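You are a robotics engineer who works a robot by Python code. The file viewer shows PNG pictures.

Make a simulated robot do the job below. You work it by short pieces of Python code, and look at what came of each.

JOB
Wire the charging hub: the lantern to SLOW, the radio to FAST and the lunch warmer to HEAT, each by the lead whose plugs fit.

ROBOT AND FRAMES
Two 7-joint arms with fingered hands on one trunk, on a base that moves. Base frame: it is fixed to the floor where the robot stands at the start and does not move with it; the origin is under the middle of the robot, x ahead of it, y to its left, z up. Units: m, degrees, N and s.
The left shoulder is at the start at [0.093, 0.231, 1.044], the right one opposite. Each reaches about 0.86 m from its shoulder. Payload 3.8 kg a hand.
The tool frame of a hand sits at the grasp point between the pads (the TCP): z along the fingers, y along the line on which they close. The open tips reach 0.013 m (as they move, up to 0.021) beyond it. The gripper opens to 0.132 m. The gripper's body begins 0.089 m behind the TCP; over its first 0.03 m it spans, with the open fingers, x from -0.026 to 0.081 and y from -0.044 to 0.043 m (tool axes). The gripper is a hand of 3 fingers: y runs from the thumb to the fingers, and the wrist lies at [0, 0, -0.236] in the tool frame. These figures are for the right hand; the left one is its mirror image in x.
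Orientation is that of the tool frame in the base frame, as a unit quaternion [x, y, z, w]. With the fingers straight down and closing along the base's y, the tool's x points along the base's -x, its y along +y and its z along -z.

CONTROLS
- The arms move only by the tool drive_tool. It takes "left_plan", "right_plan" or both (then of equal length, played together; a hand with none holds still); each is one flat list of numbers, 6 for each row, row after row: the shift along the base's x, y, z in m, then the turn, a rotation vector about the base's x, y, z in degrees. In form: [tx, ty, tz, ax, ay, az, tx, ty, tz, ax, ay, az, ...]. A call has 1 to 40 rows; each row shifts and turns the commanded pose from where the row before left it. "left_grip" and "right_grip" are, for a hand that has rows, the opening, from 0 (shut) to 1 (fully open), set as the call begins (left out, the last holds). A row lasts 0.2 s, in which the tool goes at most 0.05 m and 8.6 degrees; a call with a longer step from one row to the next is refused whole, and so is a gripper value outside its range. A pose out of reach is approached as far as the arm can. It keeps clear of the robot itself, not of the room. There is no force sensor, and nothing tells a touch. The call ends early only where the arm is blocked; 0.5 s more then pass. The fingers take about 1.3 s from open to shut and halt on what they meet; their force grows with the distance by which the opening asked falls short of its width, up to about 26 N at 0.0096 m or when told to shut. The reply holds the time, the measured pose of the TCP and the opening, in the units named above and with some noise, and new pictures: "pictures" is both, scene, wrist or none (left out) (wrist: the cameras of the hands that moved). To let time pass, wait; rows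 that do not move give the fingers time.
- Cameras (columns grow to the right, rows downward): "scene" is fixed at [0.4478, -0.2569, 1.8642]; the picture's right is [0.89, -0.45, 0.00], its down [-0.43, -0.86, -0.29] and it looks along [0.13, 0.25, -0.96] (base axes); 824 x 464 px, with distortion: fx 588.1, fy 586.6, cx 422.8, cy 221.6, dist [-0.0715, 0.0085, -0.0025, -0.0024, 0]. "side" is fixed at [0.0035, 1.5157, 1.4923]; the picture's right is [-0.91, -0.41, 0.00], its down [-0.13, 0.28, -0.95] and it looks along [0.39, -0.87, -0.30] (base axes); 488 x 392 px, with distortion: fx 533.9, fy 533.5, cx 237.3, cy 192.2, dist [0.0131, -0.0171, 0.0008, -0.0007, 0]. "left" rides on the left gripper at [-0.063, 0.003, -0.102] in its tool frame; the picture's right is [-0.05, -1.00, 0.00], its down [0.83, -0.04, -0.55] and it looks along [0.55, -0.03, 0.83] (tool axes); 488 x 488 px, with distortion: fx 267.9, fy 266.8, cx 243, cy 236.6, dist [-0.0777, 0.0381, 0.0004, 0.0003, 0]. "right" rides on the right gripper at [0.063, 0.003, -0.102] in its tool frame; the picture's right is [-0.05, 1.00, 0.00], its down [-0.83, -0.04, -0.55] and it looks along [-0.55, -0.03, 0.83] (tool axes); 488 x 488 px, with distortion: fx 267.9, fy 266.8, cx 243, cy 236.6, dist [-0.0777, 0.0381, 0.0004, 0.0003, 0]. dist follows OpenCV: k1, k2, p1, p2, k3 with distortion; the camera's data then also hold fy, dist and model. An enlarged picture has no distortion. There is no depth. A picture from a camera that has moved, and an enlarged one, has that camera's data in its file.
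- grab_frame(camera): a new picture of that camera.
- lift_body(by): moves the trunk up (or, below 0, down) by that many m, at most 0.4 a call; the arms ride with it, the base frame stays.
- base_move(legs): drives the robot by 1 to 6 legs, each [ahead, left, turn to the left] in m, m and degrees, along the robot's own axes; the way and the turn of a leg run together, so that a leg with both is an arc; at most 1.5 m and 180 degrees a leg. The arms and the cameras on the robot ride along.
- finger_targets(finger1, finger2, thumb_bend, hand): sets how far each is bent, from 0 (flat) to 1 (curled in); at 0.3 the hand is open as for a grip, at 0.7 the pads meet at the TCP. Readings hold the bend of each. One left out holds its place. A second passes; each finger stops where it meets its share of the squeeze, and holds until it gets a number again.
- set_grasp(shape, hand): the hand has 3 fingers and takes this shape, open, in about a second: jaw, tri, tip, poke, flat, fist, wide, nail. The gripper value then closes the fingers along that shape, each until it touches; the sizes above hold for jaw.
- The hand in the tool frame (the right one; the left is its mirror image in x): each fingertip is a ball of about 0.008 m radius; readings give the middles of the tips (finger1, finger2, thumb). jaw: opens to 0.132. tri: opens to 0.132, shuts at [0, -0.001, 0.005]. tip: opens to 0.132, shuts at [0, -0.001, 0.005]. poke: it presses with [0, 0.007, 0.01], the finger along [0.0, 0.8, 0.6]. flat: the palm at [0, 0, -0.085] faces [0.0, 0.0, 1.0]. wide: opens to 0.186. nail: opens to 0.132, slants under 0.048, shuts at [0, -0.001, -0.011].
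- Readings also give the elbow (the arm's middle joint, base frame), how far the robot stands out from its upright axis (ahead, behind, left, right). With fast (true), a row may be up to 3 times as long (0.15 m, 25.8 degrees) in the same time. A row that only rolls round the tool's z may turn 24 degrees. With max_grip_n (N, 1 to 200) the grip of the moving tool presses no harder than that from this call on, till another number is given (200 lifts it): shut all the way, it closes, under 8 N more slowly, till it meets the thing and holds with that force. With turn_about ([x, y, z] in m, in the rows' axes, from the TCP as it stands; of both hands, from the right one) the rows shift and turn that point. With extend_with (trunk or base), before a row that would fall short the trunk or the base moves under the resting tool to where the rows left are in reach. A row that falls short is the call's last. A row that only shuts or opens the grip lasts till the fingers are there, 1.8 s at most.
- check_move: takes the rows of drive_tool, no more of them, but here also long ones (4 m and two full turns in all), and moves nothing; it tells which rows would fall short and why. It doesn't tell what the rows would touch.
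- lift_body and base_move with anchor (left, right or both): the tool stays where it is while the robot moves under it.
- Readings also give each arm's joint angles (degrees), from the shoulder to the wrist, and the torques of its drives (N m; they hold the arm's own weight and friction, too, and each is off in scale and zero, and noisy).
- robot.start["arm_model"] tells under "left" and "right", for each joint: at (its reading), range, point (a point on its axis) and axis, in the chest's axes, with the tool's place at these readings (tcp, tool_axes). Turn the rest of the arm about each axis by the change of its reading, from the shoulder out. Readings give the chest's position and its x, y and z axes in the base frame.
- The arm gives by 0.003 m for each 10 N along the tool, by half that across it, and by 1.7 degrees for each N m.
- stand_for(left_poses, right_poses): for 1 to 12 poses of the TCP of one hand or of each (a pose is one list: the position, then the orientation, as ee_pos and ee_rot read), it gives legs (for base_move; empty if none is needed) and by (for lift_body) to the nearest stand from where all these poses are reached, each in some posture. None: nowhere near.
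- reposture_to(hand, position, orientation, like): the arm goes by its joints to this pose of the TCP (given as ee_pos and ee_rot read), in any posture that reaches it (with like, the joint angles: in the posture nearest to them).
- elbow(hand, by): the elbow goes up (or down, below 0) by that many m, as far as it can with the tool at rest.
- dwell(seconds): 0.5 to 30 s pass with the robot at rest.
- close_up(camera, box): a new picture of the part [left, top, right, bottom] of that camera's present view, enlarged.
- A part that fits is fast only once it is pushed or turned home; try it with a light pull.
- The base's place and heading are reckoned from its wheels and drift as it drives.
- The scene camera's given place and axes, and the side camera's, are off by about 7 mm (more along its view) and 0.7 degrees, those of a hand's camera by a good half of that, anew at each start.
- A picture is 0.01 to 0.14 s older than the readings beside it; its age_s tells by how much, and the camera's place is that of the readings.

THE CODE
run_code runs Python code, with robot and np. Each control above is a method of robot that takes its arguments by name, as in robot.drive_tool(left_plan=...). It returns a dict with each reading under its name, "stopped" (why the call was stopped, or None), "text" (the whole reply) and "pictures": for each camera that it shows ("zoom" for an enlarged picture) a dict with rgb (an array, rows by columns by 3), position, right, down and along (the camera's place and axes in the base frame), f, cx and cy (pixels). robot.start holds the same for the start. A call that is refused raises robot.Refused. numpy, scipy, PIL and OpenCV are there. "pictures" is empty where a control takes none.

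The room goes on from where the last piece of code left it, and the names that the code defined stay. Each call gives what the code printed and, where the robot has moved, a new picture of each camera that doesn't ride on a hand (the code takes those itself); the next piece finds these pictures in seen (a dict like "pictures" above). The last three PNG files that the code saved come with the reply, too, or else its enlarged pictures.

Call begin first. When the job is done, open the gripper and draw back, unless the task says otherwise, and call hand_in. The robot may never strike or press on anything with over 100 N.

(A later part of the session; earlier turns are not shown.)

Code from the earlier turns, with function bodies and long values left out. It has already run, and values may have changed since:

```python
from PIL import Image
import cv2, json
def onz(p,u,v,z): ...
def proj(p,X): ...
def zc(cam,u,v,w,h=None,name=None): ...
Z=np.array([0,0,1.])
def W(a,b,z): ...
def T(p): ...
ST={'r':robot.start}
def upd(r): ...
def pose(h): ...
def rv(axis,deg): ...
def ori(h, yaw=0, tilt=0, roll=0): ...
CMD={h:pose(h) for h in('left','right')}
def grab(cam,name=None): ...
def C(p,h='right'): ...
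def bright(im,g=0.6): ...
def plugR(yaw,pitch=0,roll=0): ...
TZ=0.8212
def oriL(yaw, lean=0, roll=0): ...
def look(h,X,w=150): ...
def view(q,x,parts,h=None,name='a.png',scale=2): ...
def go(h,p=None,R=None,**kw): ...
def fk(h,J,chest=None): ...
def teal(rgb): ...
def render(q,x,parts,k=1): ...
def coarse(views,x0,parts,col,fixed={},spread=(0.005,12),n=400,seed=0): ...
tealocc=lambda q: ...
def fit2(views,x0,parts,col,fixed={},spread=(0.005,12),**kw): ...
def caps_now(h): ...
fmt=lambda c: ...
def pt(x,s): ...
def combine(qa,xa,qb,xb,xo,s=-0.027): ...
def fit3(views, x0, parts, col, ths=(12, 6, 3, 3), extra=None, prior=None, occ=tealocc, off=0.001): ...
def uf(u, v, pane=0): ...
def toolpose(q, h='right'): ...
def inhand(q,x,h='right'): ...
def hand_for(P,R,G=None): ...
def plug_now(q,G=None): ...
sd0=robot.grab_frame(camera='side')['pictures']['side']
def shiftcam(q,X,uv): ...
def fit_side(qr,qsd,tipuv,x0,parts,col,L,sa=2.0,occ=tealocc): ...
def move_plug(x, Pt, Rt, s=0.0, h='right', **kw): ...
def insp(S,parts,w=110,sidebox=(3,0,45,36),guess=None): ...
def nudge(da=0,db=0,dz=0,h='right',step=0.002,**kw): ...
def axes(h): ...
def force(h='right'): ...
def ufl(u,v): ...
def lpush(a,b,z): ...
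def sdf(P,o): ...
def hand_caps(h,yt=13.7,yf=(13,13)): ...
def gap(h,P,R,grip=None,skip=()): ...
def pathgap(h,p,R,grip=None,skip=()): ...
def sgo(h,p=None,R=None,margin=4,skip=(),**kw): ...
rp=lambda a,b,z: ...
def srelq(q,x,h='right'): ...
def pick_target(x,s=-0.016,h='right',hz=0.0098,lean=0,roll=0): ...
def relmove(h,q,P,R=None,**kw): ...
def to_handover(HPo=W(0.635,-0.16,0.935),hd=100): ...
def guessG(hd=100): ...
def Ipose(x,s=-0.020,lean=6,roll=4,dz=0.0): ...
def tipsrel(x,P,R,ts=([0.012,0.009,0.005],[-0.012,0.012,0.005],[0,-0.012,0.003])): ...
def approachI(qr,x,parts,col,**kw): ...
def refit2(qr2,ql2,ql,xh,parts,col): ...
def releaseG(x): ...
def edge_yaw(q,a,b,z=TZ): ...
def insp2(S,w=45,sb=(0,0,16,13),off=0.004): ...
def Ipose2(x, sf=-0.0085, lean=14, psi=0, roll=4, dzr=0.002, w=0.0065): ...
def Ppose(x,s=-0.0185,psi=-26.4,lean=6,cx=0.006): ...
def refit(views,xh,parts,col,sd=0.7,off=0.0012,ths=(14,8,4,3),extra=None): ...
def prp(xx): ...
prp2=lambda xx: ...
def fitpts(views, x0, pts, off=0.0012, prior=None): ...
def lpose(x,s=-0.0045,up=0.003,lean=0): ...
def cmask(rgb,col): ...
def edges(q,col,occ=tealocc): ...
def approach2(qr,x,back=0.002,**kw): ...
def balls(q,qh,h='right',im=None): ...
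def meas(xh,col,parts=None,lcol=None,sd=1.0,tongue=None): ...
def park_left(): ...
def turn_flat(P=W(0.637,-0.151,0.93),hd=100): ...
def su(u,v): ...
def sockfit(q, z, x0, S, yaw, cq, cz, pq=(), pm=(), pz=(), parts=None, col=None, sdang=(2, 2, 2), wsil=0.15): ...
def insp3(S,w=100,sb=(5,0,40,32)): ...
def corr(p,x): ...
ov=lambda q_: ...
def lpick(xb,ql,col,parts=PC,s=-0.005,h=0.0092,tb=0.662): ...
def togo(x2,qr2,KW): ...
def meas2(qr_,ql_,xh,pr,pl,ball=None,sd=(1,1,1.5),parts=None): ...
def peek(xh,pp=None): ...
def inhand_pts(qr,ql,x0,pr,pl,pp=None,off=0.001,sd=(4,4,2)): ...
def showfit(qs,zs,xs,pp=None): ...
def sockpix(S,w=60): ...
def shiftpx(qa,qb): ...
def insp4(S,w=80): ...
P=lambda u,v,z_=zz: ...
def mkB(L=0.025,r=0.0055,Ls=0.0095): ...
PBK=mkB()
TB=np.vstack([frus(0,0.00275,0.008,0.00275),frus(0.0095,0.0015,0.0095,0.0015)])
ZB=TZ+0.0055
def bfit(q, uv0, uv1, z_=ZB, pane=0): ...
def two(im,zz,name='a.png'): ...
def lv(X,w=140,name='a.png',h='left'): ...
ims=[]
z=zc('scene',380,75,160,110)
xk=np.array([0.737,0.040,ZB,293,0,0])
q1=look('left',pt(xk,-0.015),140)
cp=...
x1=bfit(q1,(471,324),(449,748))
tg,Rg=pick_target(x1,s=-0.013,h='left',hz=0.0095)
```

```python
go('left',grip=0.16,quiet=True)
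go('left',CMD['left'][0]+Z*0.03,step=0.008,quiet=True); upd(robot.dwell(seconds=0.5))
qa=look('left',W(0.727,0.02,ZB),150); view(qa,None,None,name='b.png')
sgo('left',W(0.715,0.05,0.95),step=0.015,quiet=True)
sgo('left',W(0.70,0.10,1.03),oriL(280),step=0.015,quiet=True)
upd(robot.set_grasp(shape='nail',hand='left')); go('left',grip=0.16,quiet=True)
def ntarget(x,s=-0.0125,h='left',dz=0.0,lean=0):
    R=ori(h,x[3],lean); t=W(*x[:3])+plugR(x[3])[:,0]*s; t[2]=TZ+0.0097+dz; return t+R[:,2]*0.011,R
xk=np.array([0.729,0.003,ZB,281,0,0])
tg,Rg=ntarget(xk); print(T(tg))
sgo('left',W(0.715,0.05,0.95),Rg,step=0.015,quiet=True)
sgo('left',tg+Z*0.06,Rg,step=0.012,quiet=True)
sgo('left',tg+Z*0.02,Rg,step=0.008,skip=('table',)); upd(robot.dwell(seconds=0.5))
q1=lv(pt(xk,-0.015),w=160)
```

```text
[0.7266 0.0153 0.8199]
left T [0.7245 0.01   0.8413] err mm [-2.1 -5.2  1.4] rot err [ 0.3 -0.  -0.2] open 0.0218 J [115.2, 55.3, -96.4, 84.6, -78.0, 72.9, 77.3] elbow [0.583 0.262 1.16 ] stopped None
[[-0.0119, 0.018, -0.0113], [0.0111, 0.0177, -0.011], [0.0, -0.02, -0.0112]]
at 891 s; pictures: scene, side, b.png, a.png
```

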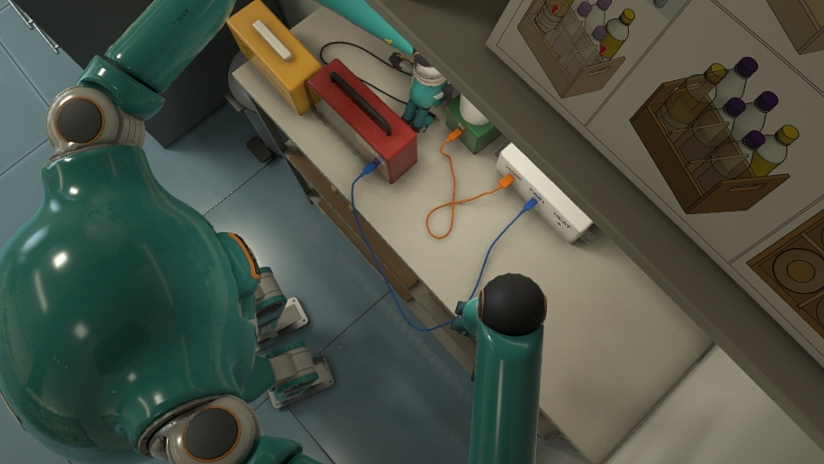

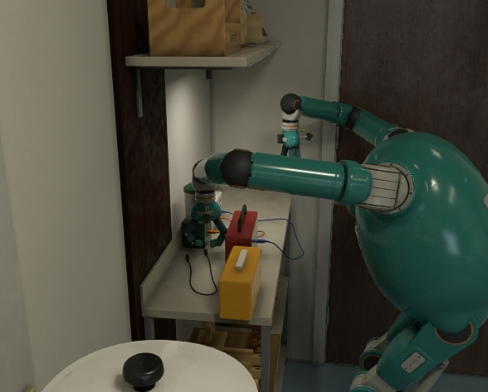

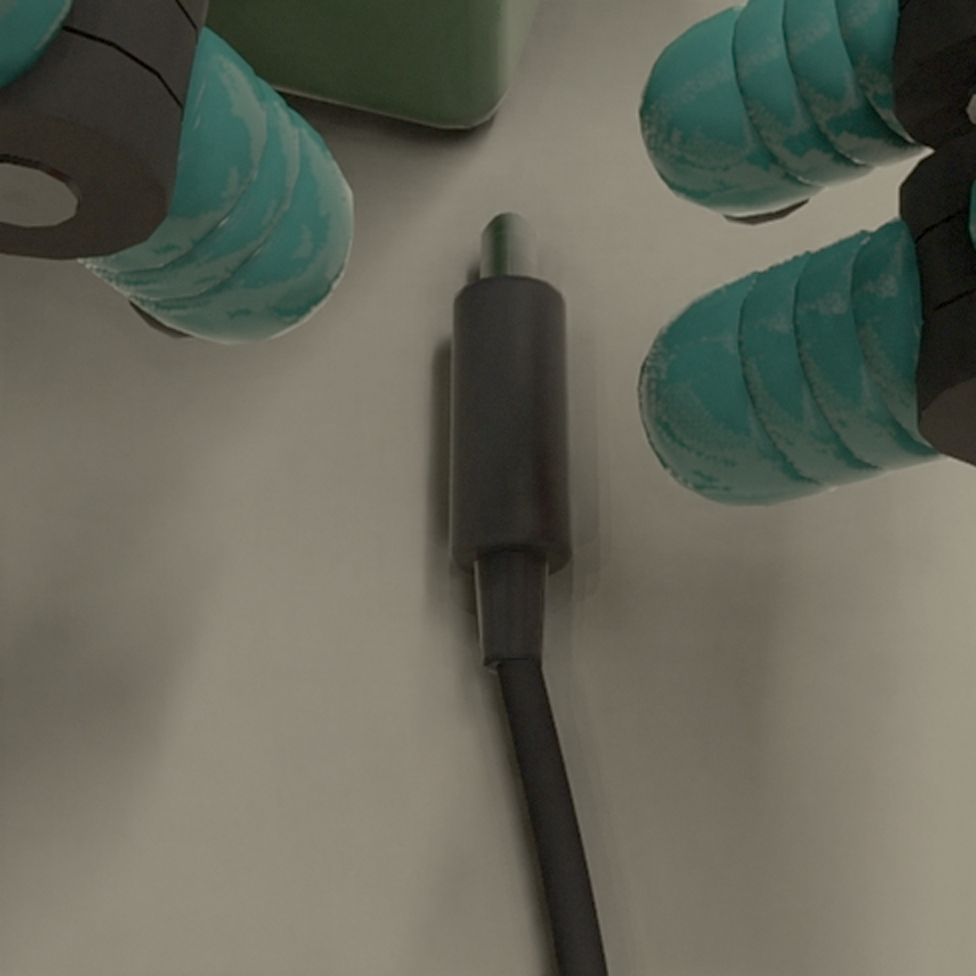

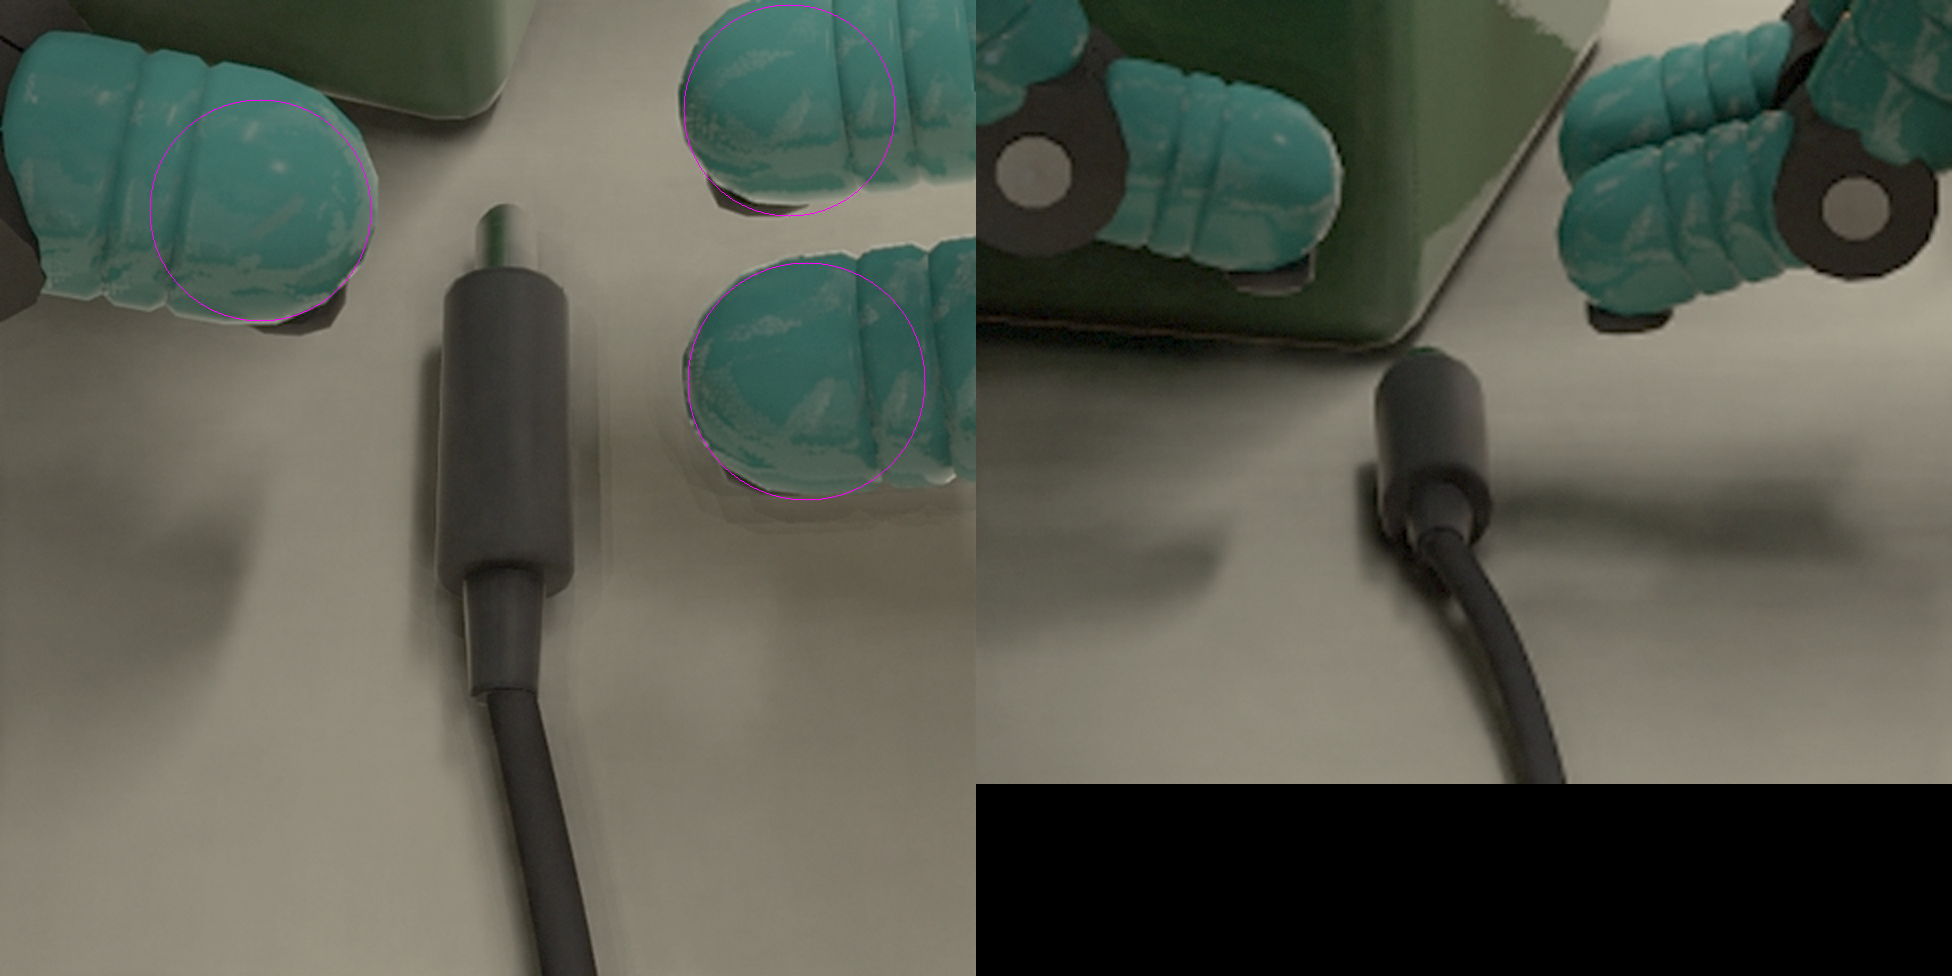

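```python
x1=bfit(q1,(506,300),(504,697)); x1[3]%=360; print(x1)
tg,Rg=ntarget(x1,s=-0.0205)
relmove('left',q1,tg+Z*0.008,Rg,step=0.004,quiet=True)
def press(h,n=8,d=0.002):
    for i in range(n):
        go(h,CMD[h][0]-Z*d,step=d,quiet=True); upd(robot.dwell(seconds=0.5)); r=ST['r']
        print(T(CMD[h][0])[2].round(4),T(pose(h)[0]),np.array(r[h+'_fingertips'])[:,2],r[h+'_bend'],r[h+'_joint torques'][:4])
press('left',5)
q2=lv(pt(x1,-0.015),w=160)
```

```text
len 34.9
[  0.729    0.0007   0.8267 284.1365   0.       0.    ]
0.8249 [0.7243 0.0229 0.8249] [-0.0113 -0.011  -0.0112] [0.69, 0.7, 0.53] [16.67, 7.11, 8.35, -0.63]
0.8229 [0.7243 0.0233 0.823 ] [-0.0113 -0.011  -0.0112] [0.69, 0.7, 0.53] [16.69, 7.72, 8.41, -0.89]
0.8209 [0.7255 0.0233 0.8223] [-0.0113 -0.011  -0.0112] [0.69, 0.7, 0.53] [16.75, 6.73, 8.21, -0.56]
0.8189 [0.7251 0.0238 0.8197] [-0.0113 -0.011  -0.0112] [0.69, 0.7, 0.53] [16.89, 7.2, 8.43, -0.62]
0.8169 [0.7238 0.023  0.8173] [-0.0113 -0.011  -0.0112] [0.69, 0.7, 0.53] [16.64, 7.55, 8.28, -0.8]
[[-0.0119, 0.018, -0.0113], [0.0111, 0.0177, -0.011], [0.0, -0.02, -0.0112]]
at 898 s; pictures: scene, side, a.png
```

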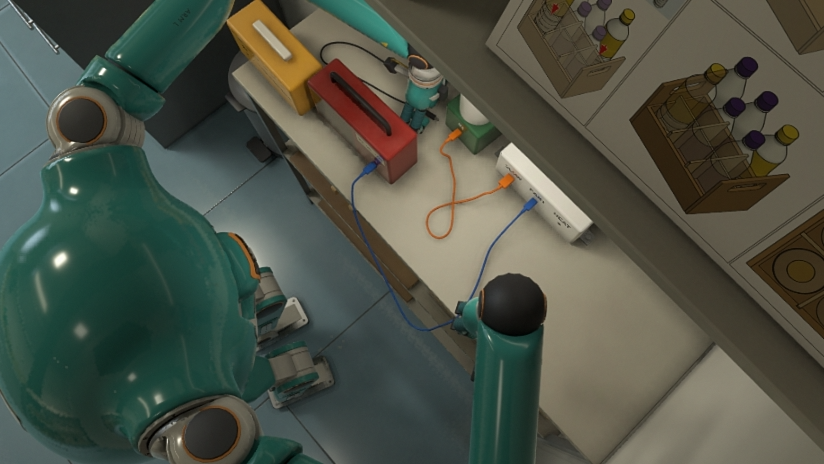

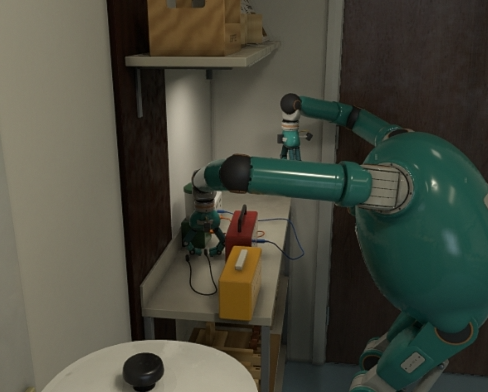

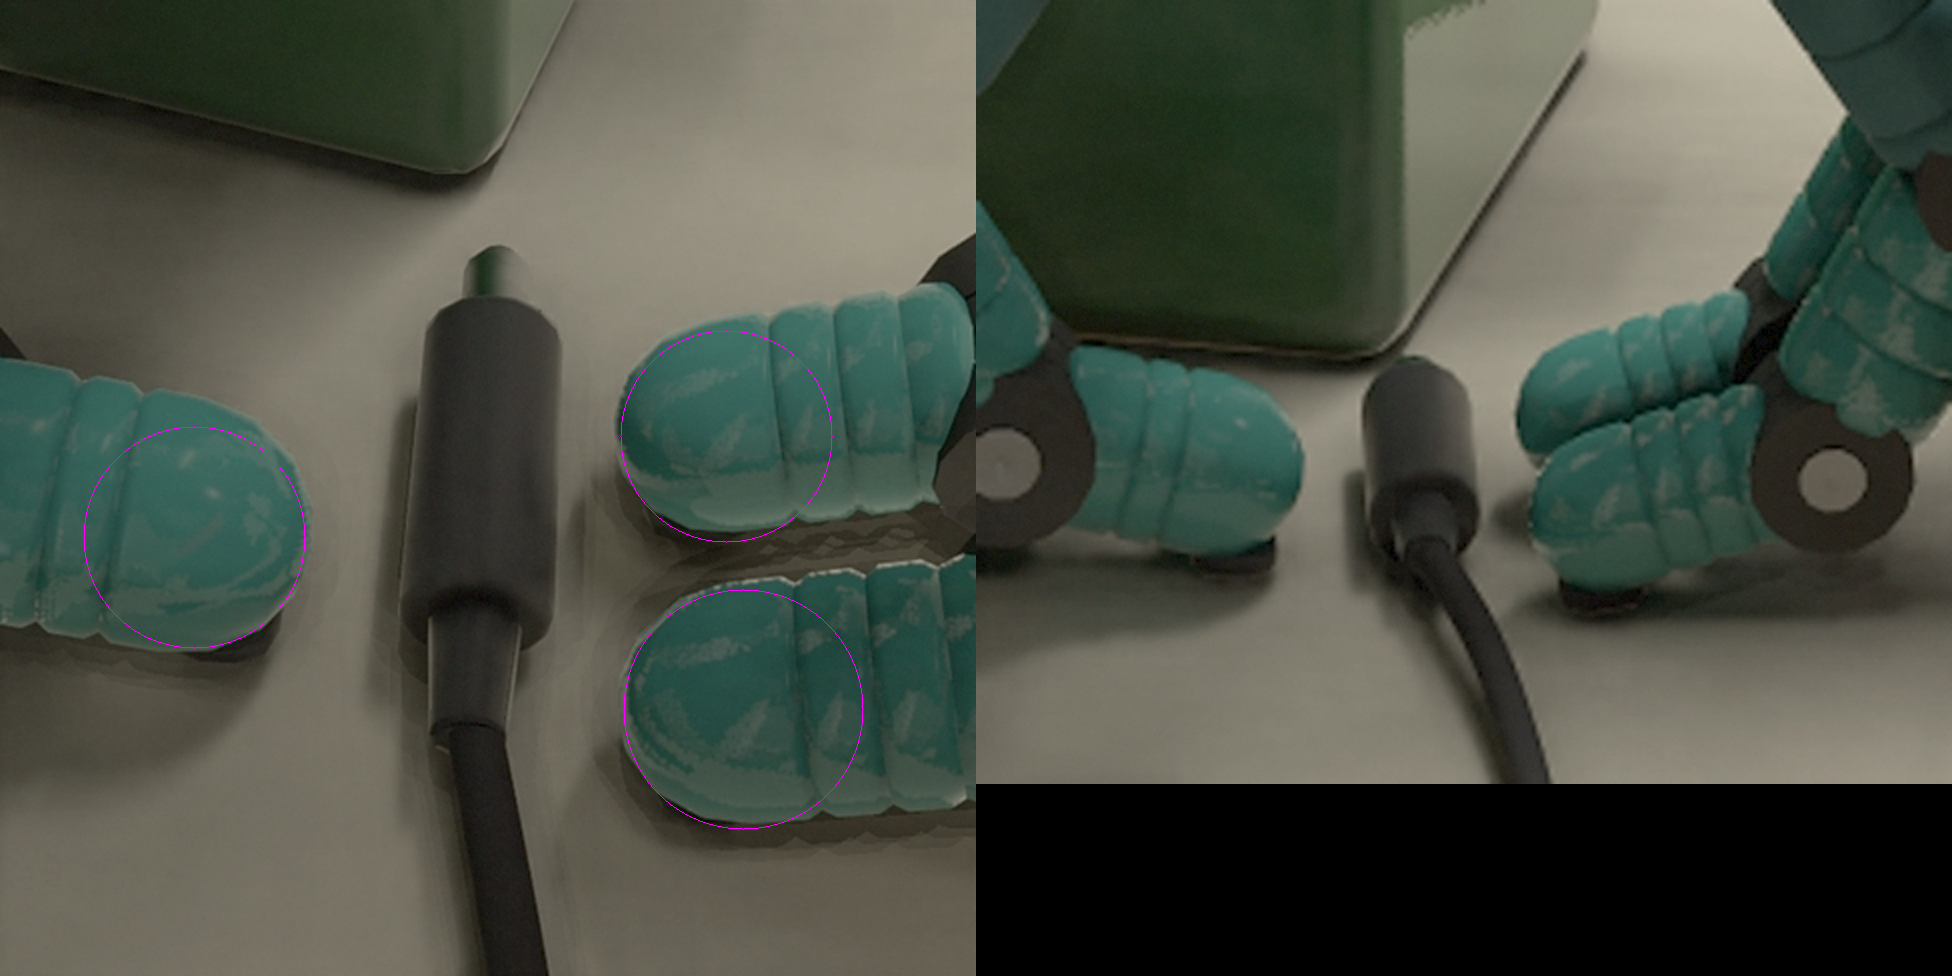

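```python
press('left',2,0.001)
go('left',grip=0,max_grip_n=5)
q3=lv(pt(x1,-0.015),w=160)
go('left',CMD['left'][0]+Z*0.016,step=0.008,quiet=True); upd(robot.dwell(seconds=2))
q4=lv(pt(x1,-0.015)+Z*0.014,w=160,name='b.png')
```

```text
0.8159 [0.7242 0.0241 0.817 ] [-0.0114 -0.011  -0.0112] [0.69, 0.69, 0.53] [15.92, 7.46, 7.0, -0.92]
0.8149 [0.7237 0.0238 0.8167] [-0.0114 -0.011  -0.0112] [0.7, 0.7, 0.53] [14.93, 5.89, 6.99, -0.51]
left T [0.7233 0.0219 0.8167] err mm [-3.6 -4.9  1.8] rot err [ 0.1 -0.4 -0.1] open 0.0065 J [112.8, 56.1, -97.2, 85.4, -79.6, 70.4, 80.5] elbow [0.579 0.265 1.15 ] stopped None
[[-0.0122, 0.0096, -0.0115], [0.0119, 0.0112, -0.0109], [-0.0001, -0.0128, -0.0115]]
[[-0.012, 0.0093, -0.0105], [0.0127, 0.0098, -0.0112], [-0.0001, -0.0128, -0.0115]]
at 904 s; pictures: scene, side, a.png, b.png
```

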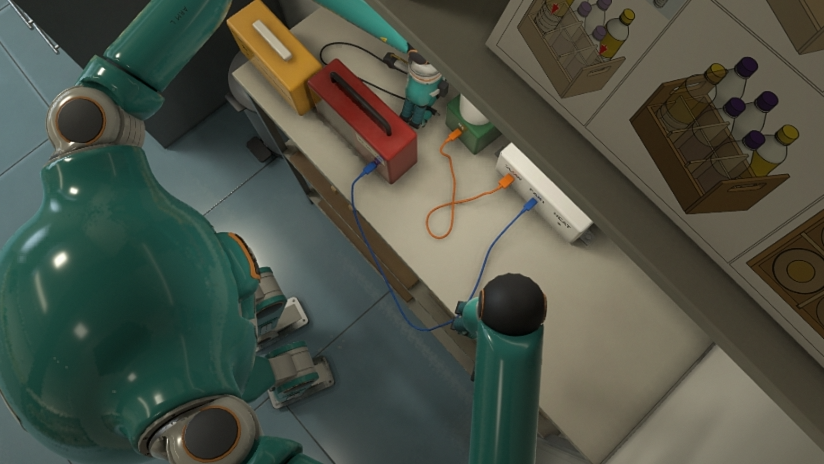

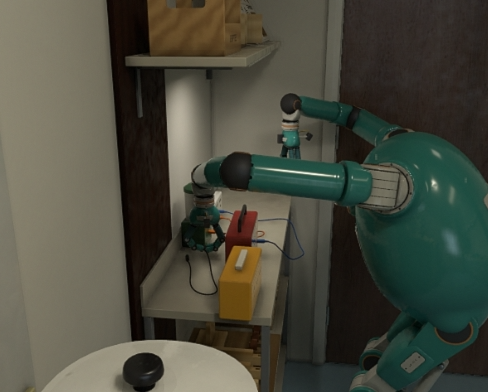

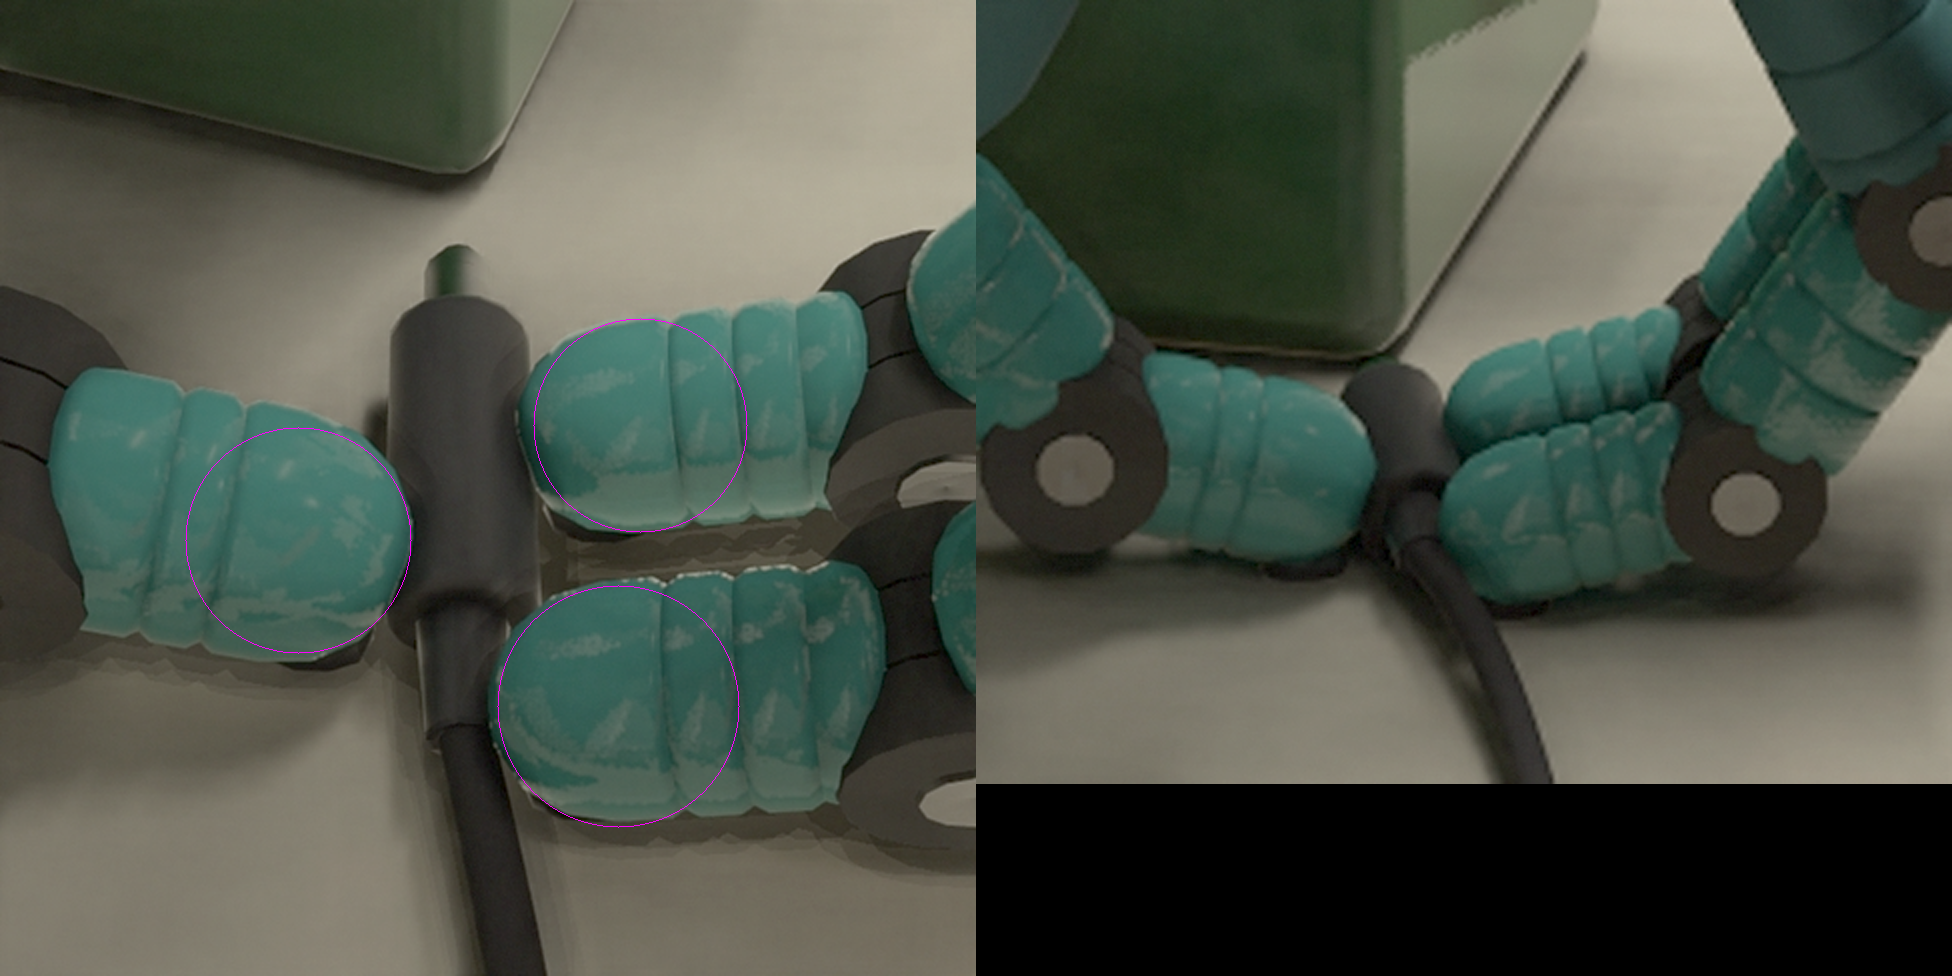

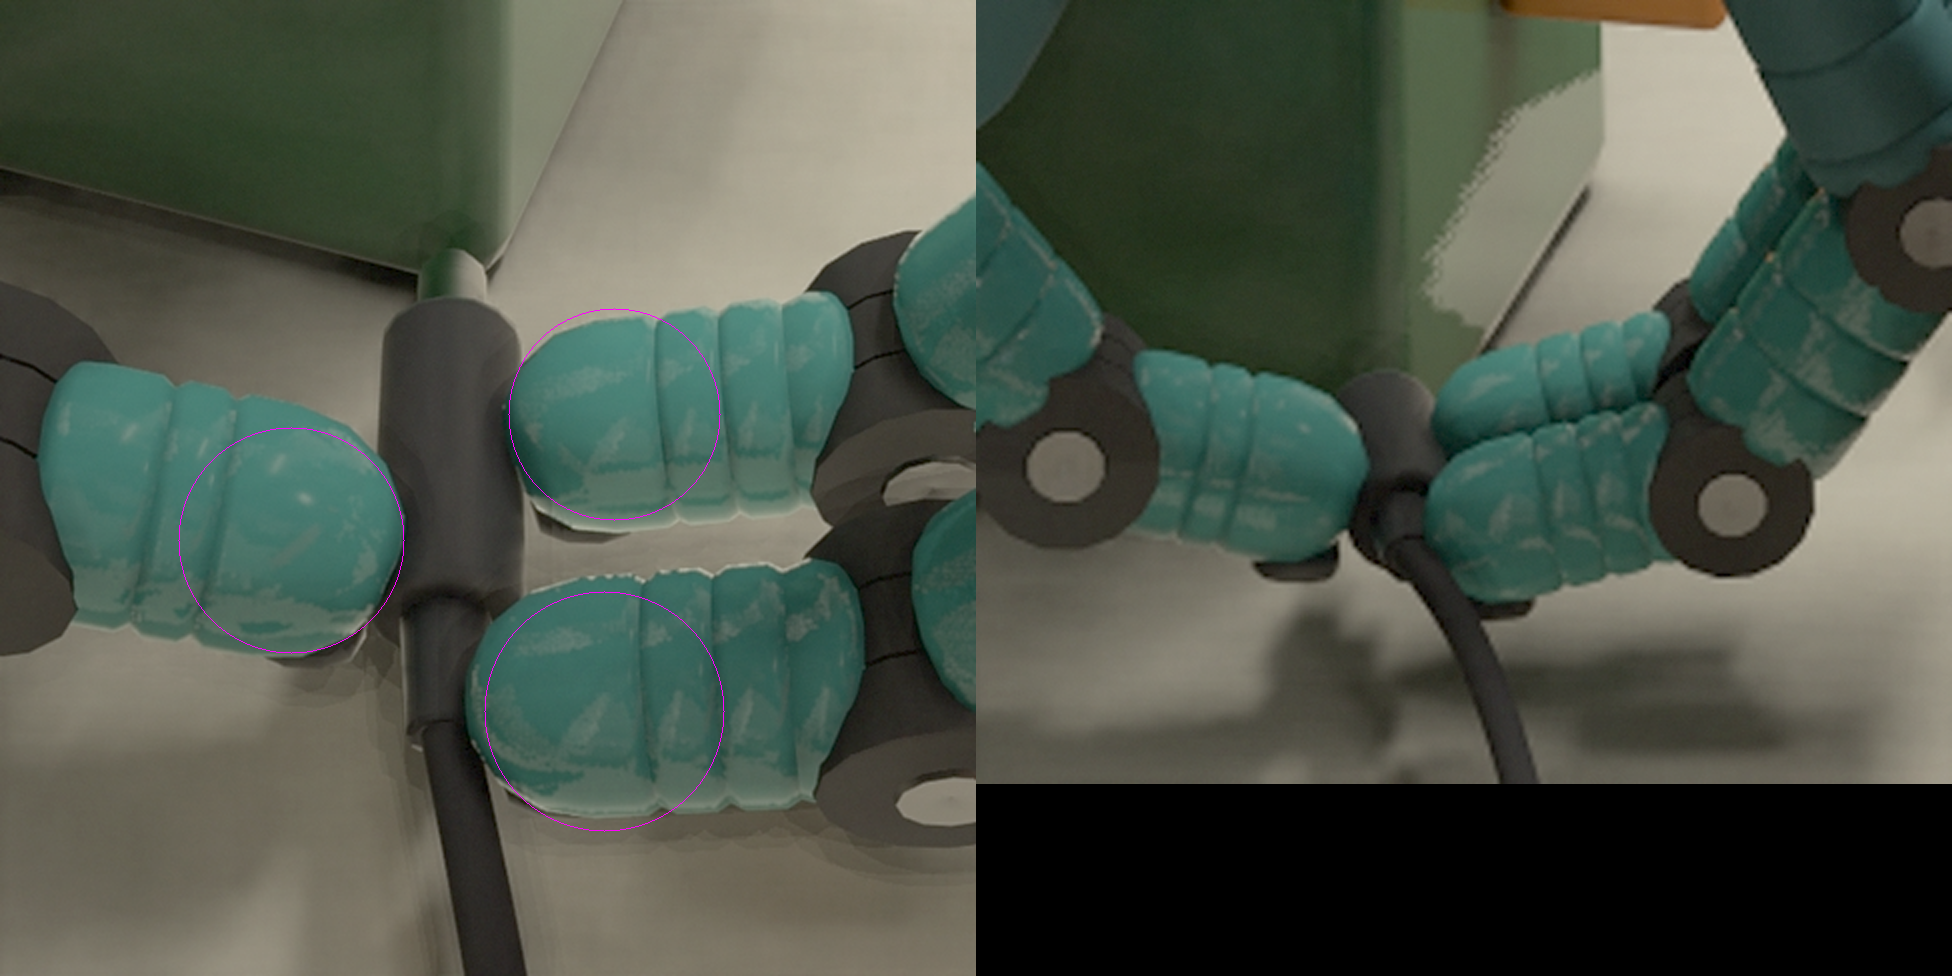

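```python
go('left',grip=0,max_grip_n=12,quiet=True); upd(robot.dwell(seconds=1))
q3=lv(pt(x1,-0.015)+Z*0.014,w=160)
upd(robot.dwell(seconds=6))
q4=lv(pt(x1,-0.015)+Z*0.014,w=160,name='b.png')
```

```text
[[-0.0118, 0.0079, -0.0114], [0.0121, 0.0098, -0.0099], [0.0005, -0.0116, -0.0119]]
[[-0.0118, 0.0079, -0.0114], [0.0121, 0.0098, -0.0099], [0.0005, -0.0116, -0.0119]]
at 912 s; pictures: scene, side, a.png, b.png
```

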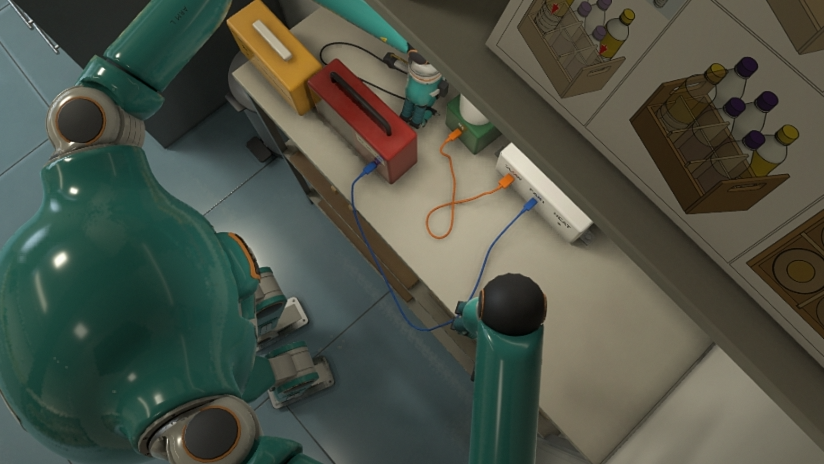

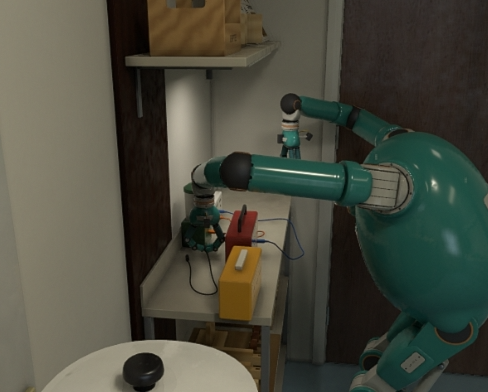

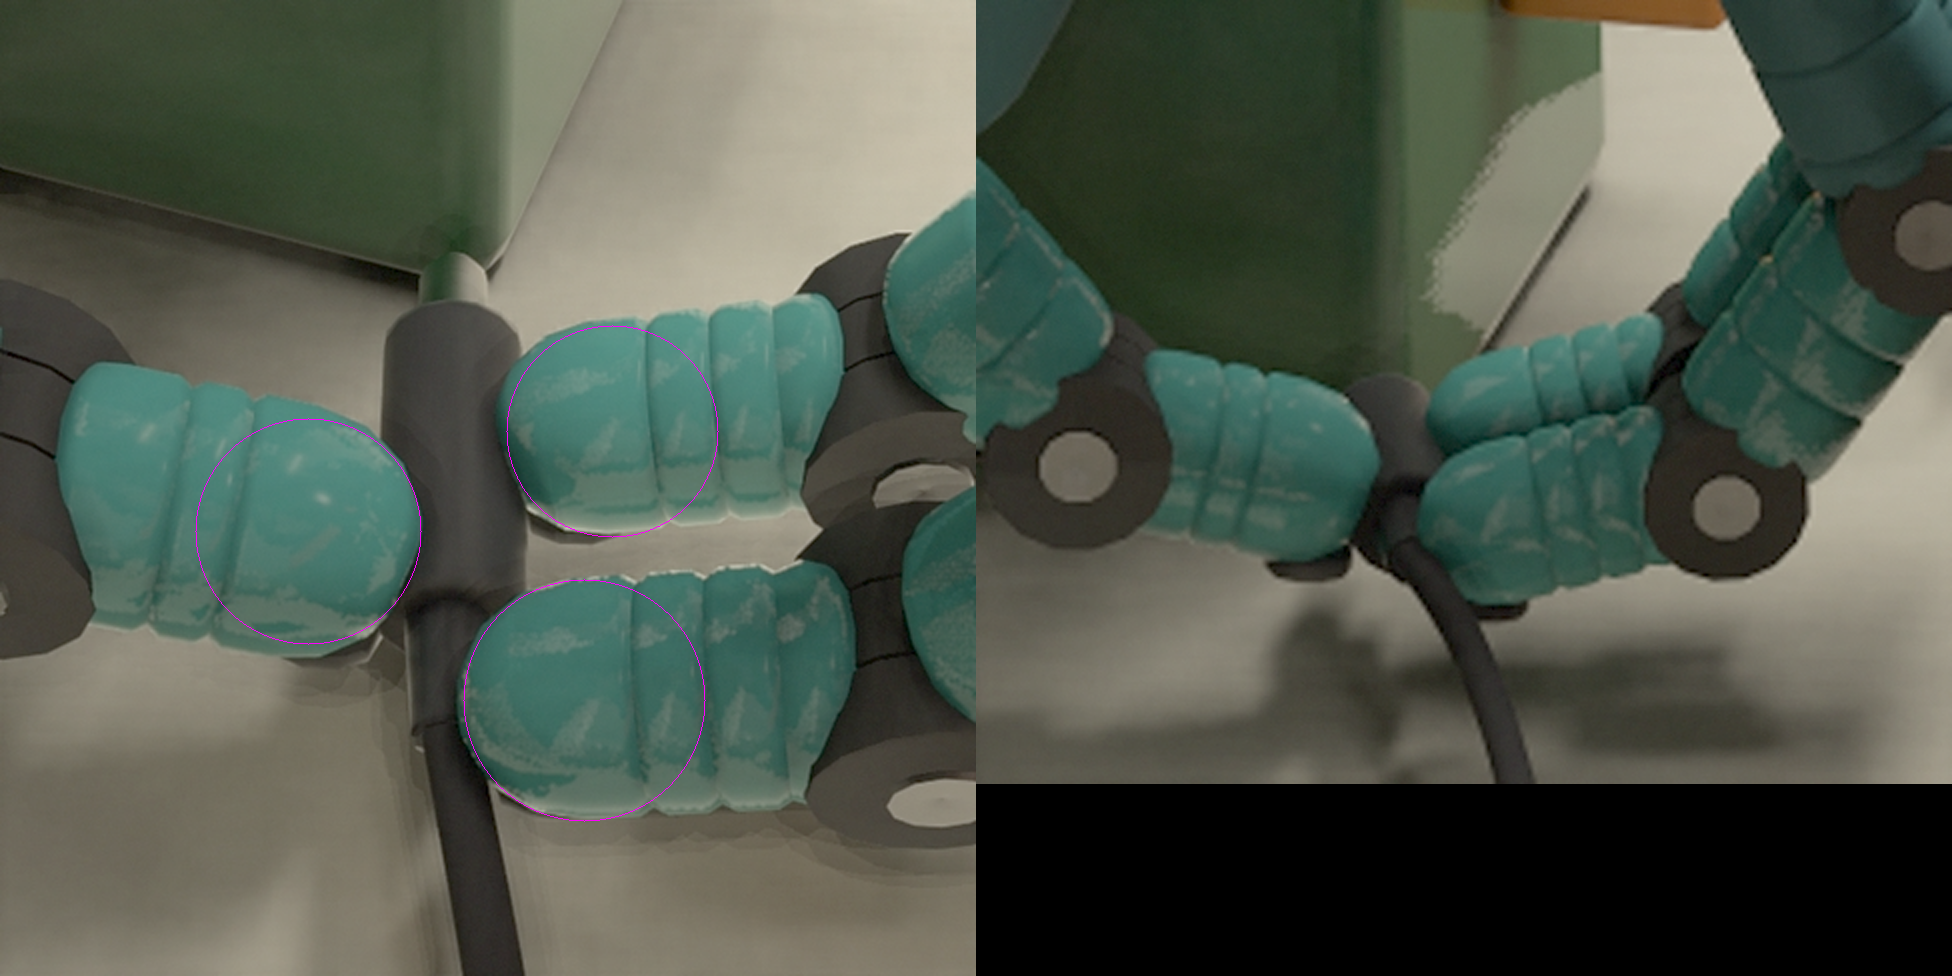

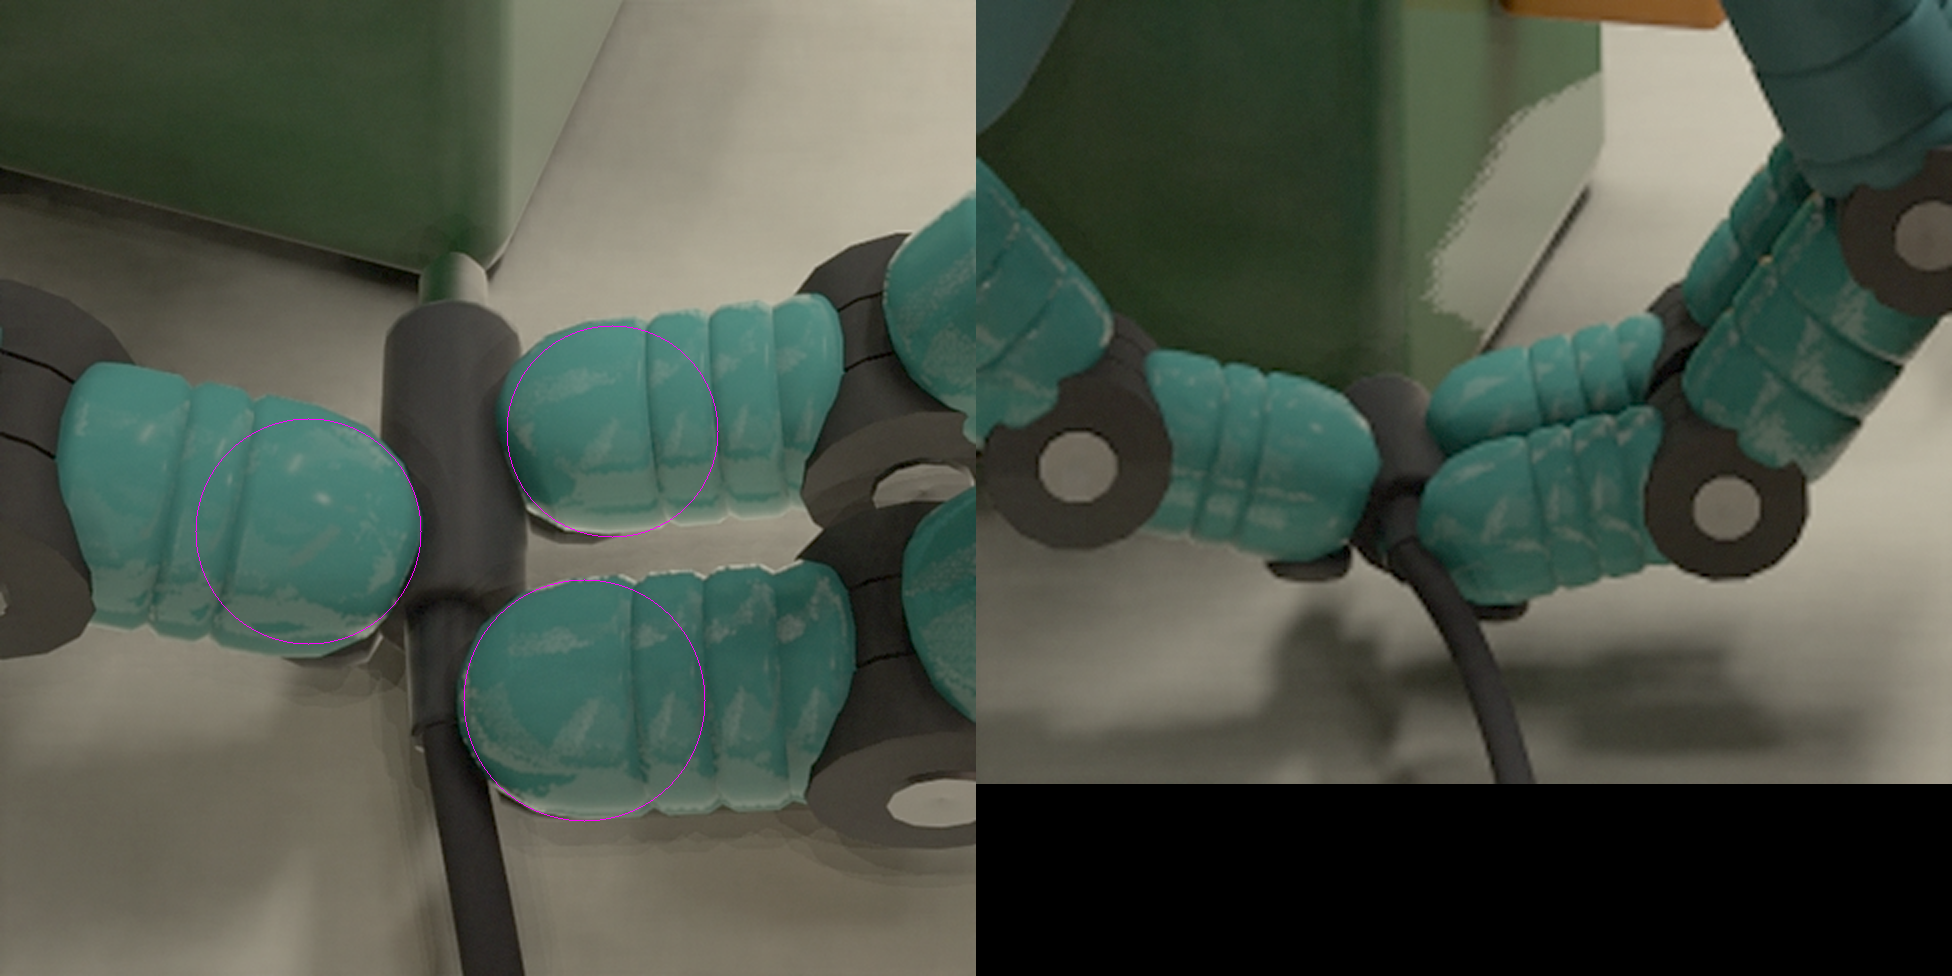

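```python
sgo('right',W(0.48,-0.45,1.0),step=0.03,quiet=True)
go('left',CMD['left'][0]+W(-0.005,0.015,0.04),step=0.008,quiet=True)
sgo('left',W(0.71,0.04,0.95),step=0.012,quiet=True,margin=12)
sgo('left',W(0.665,0.03,1.01),oriL(275),step=0.012,quiet=True,margin=12)
sgo('left',W(0.655,-0.12,1.0),oriL(265),step=0.012,quiet=True,margin=12)
sgo('left',W(0.60,-0.22,0.93),oriL(270),step=0.012,margin=12)
upd(robot.dwell(seconds=0.5))
q=C(grab('left'),'left'); z=zc('side',215,250,130,104); two(view(q,None,None,name=None),cv2.resize(bright(z['rgb']),None,fx=2,fy=2,interpolation=cv2.INTER_CUBIC)[:784])
```

```text
left T [ 0.5951 -0.2219  0.9307] err mm [-4.9 -1.9  0.7] rot err [ 0.1 -0.2  0.1] open 0.0035 J [130.6, 24.2, -89.0, 70.8, -70.5, 83.4, 87.5] elbow [0.554 0.072 1.193] stopped None
at 925 s; pictures: scene, side, a.png
```

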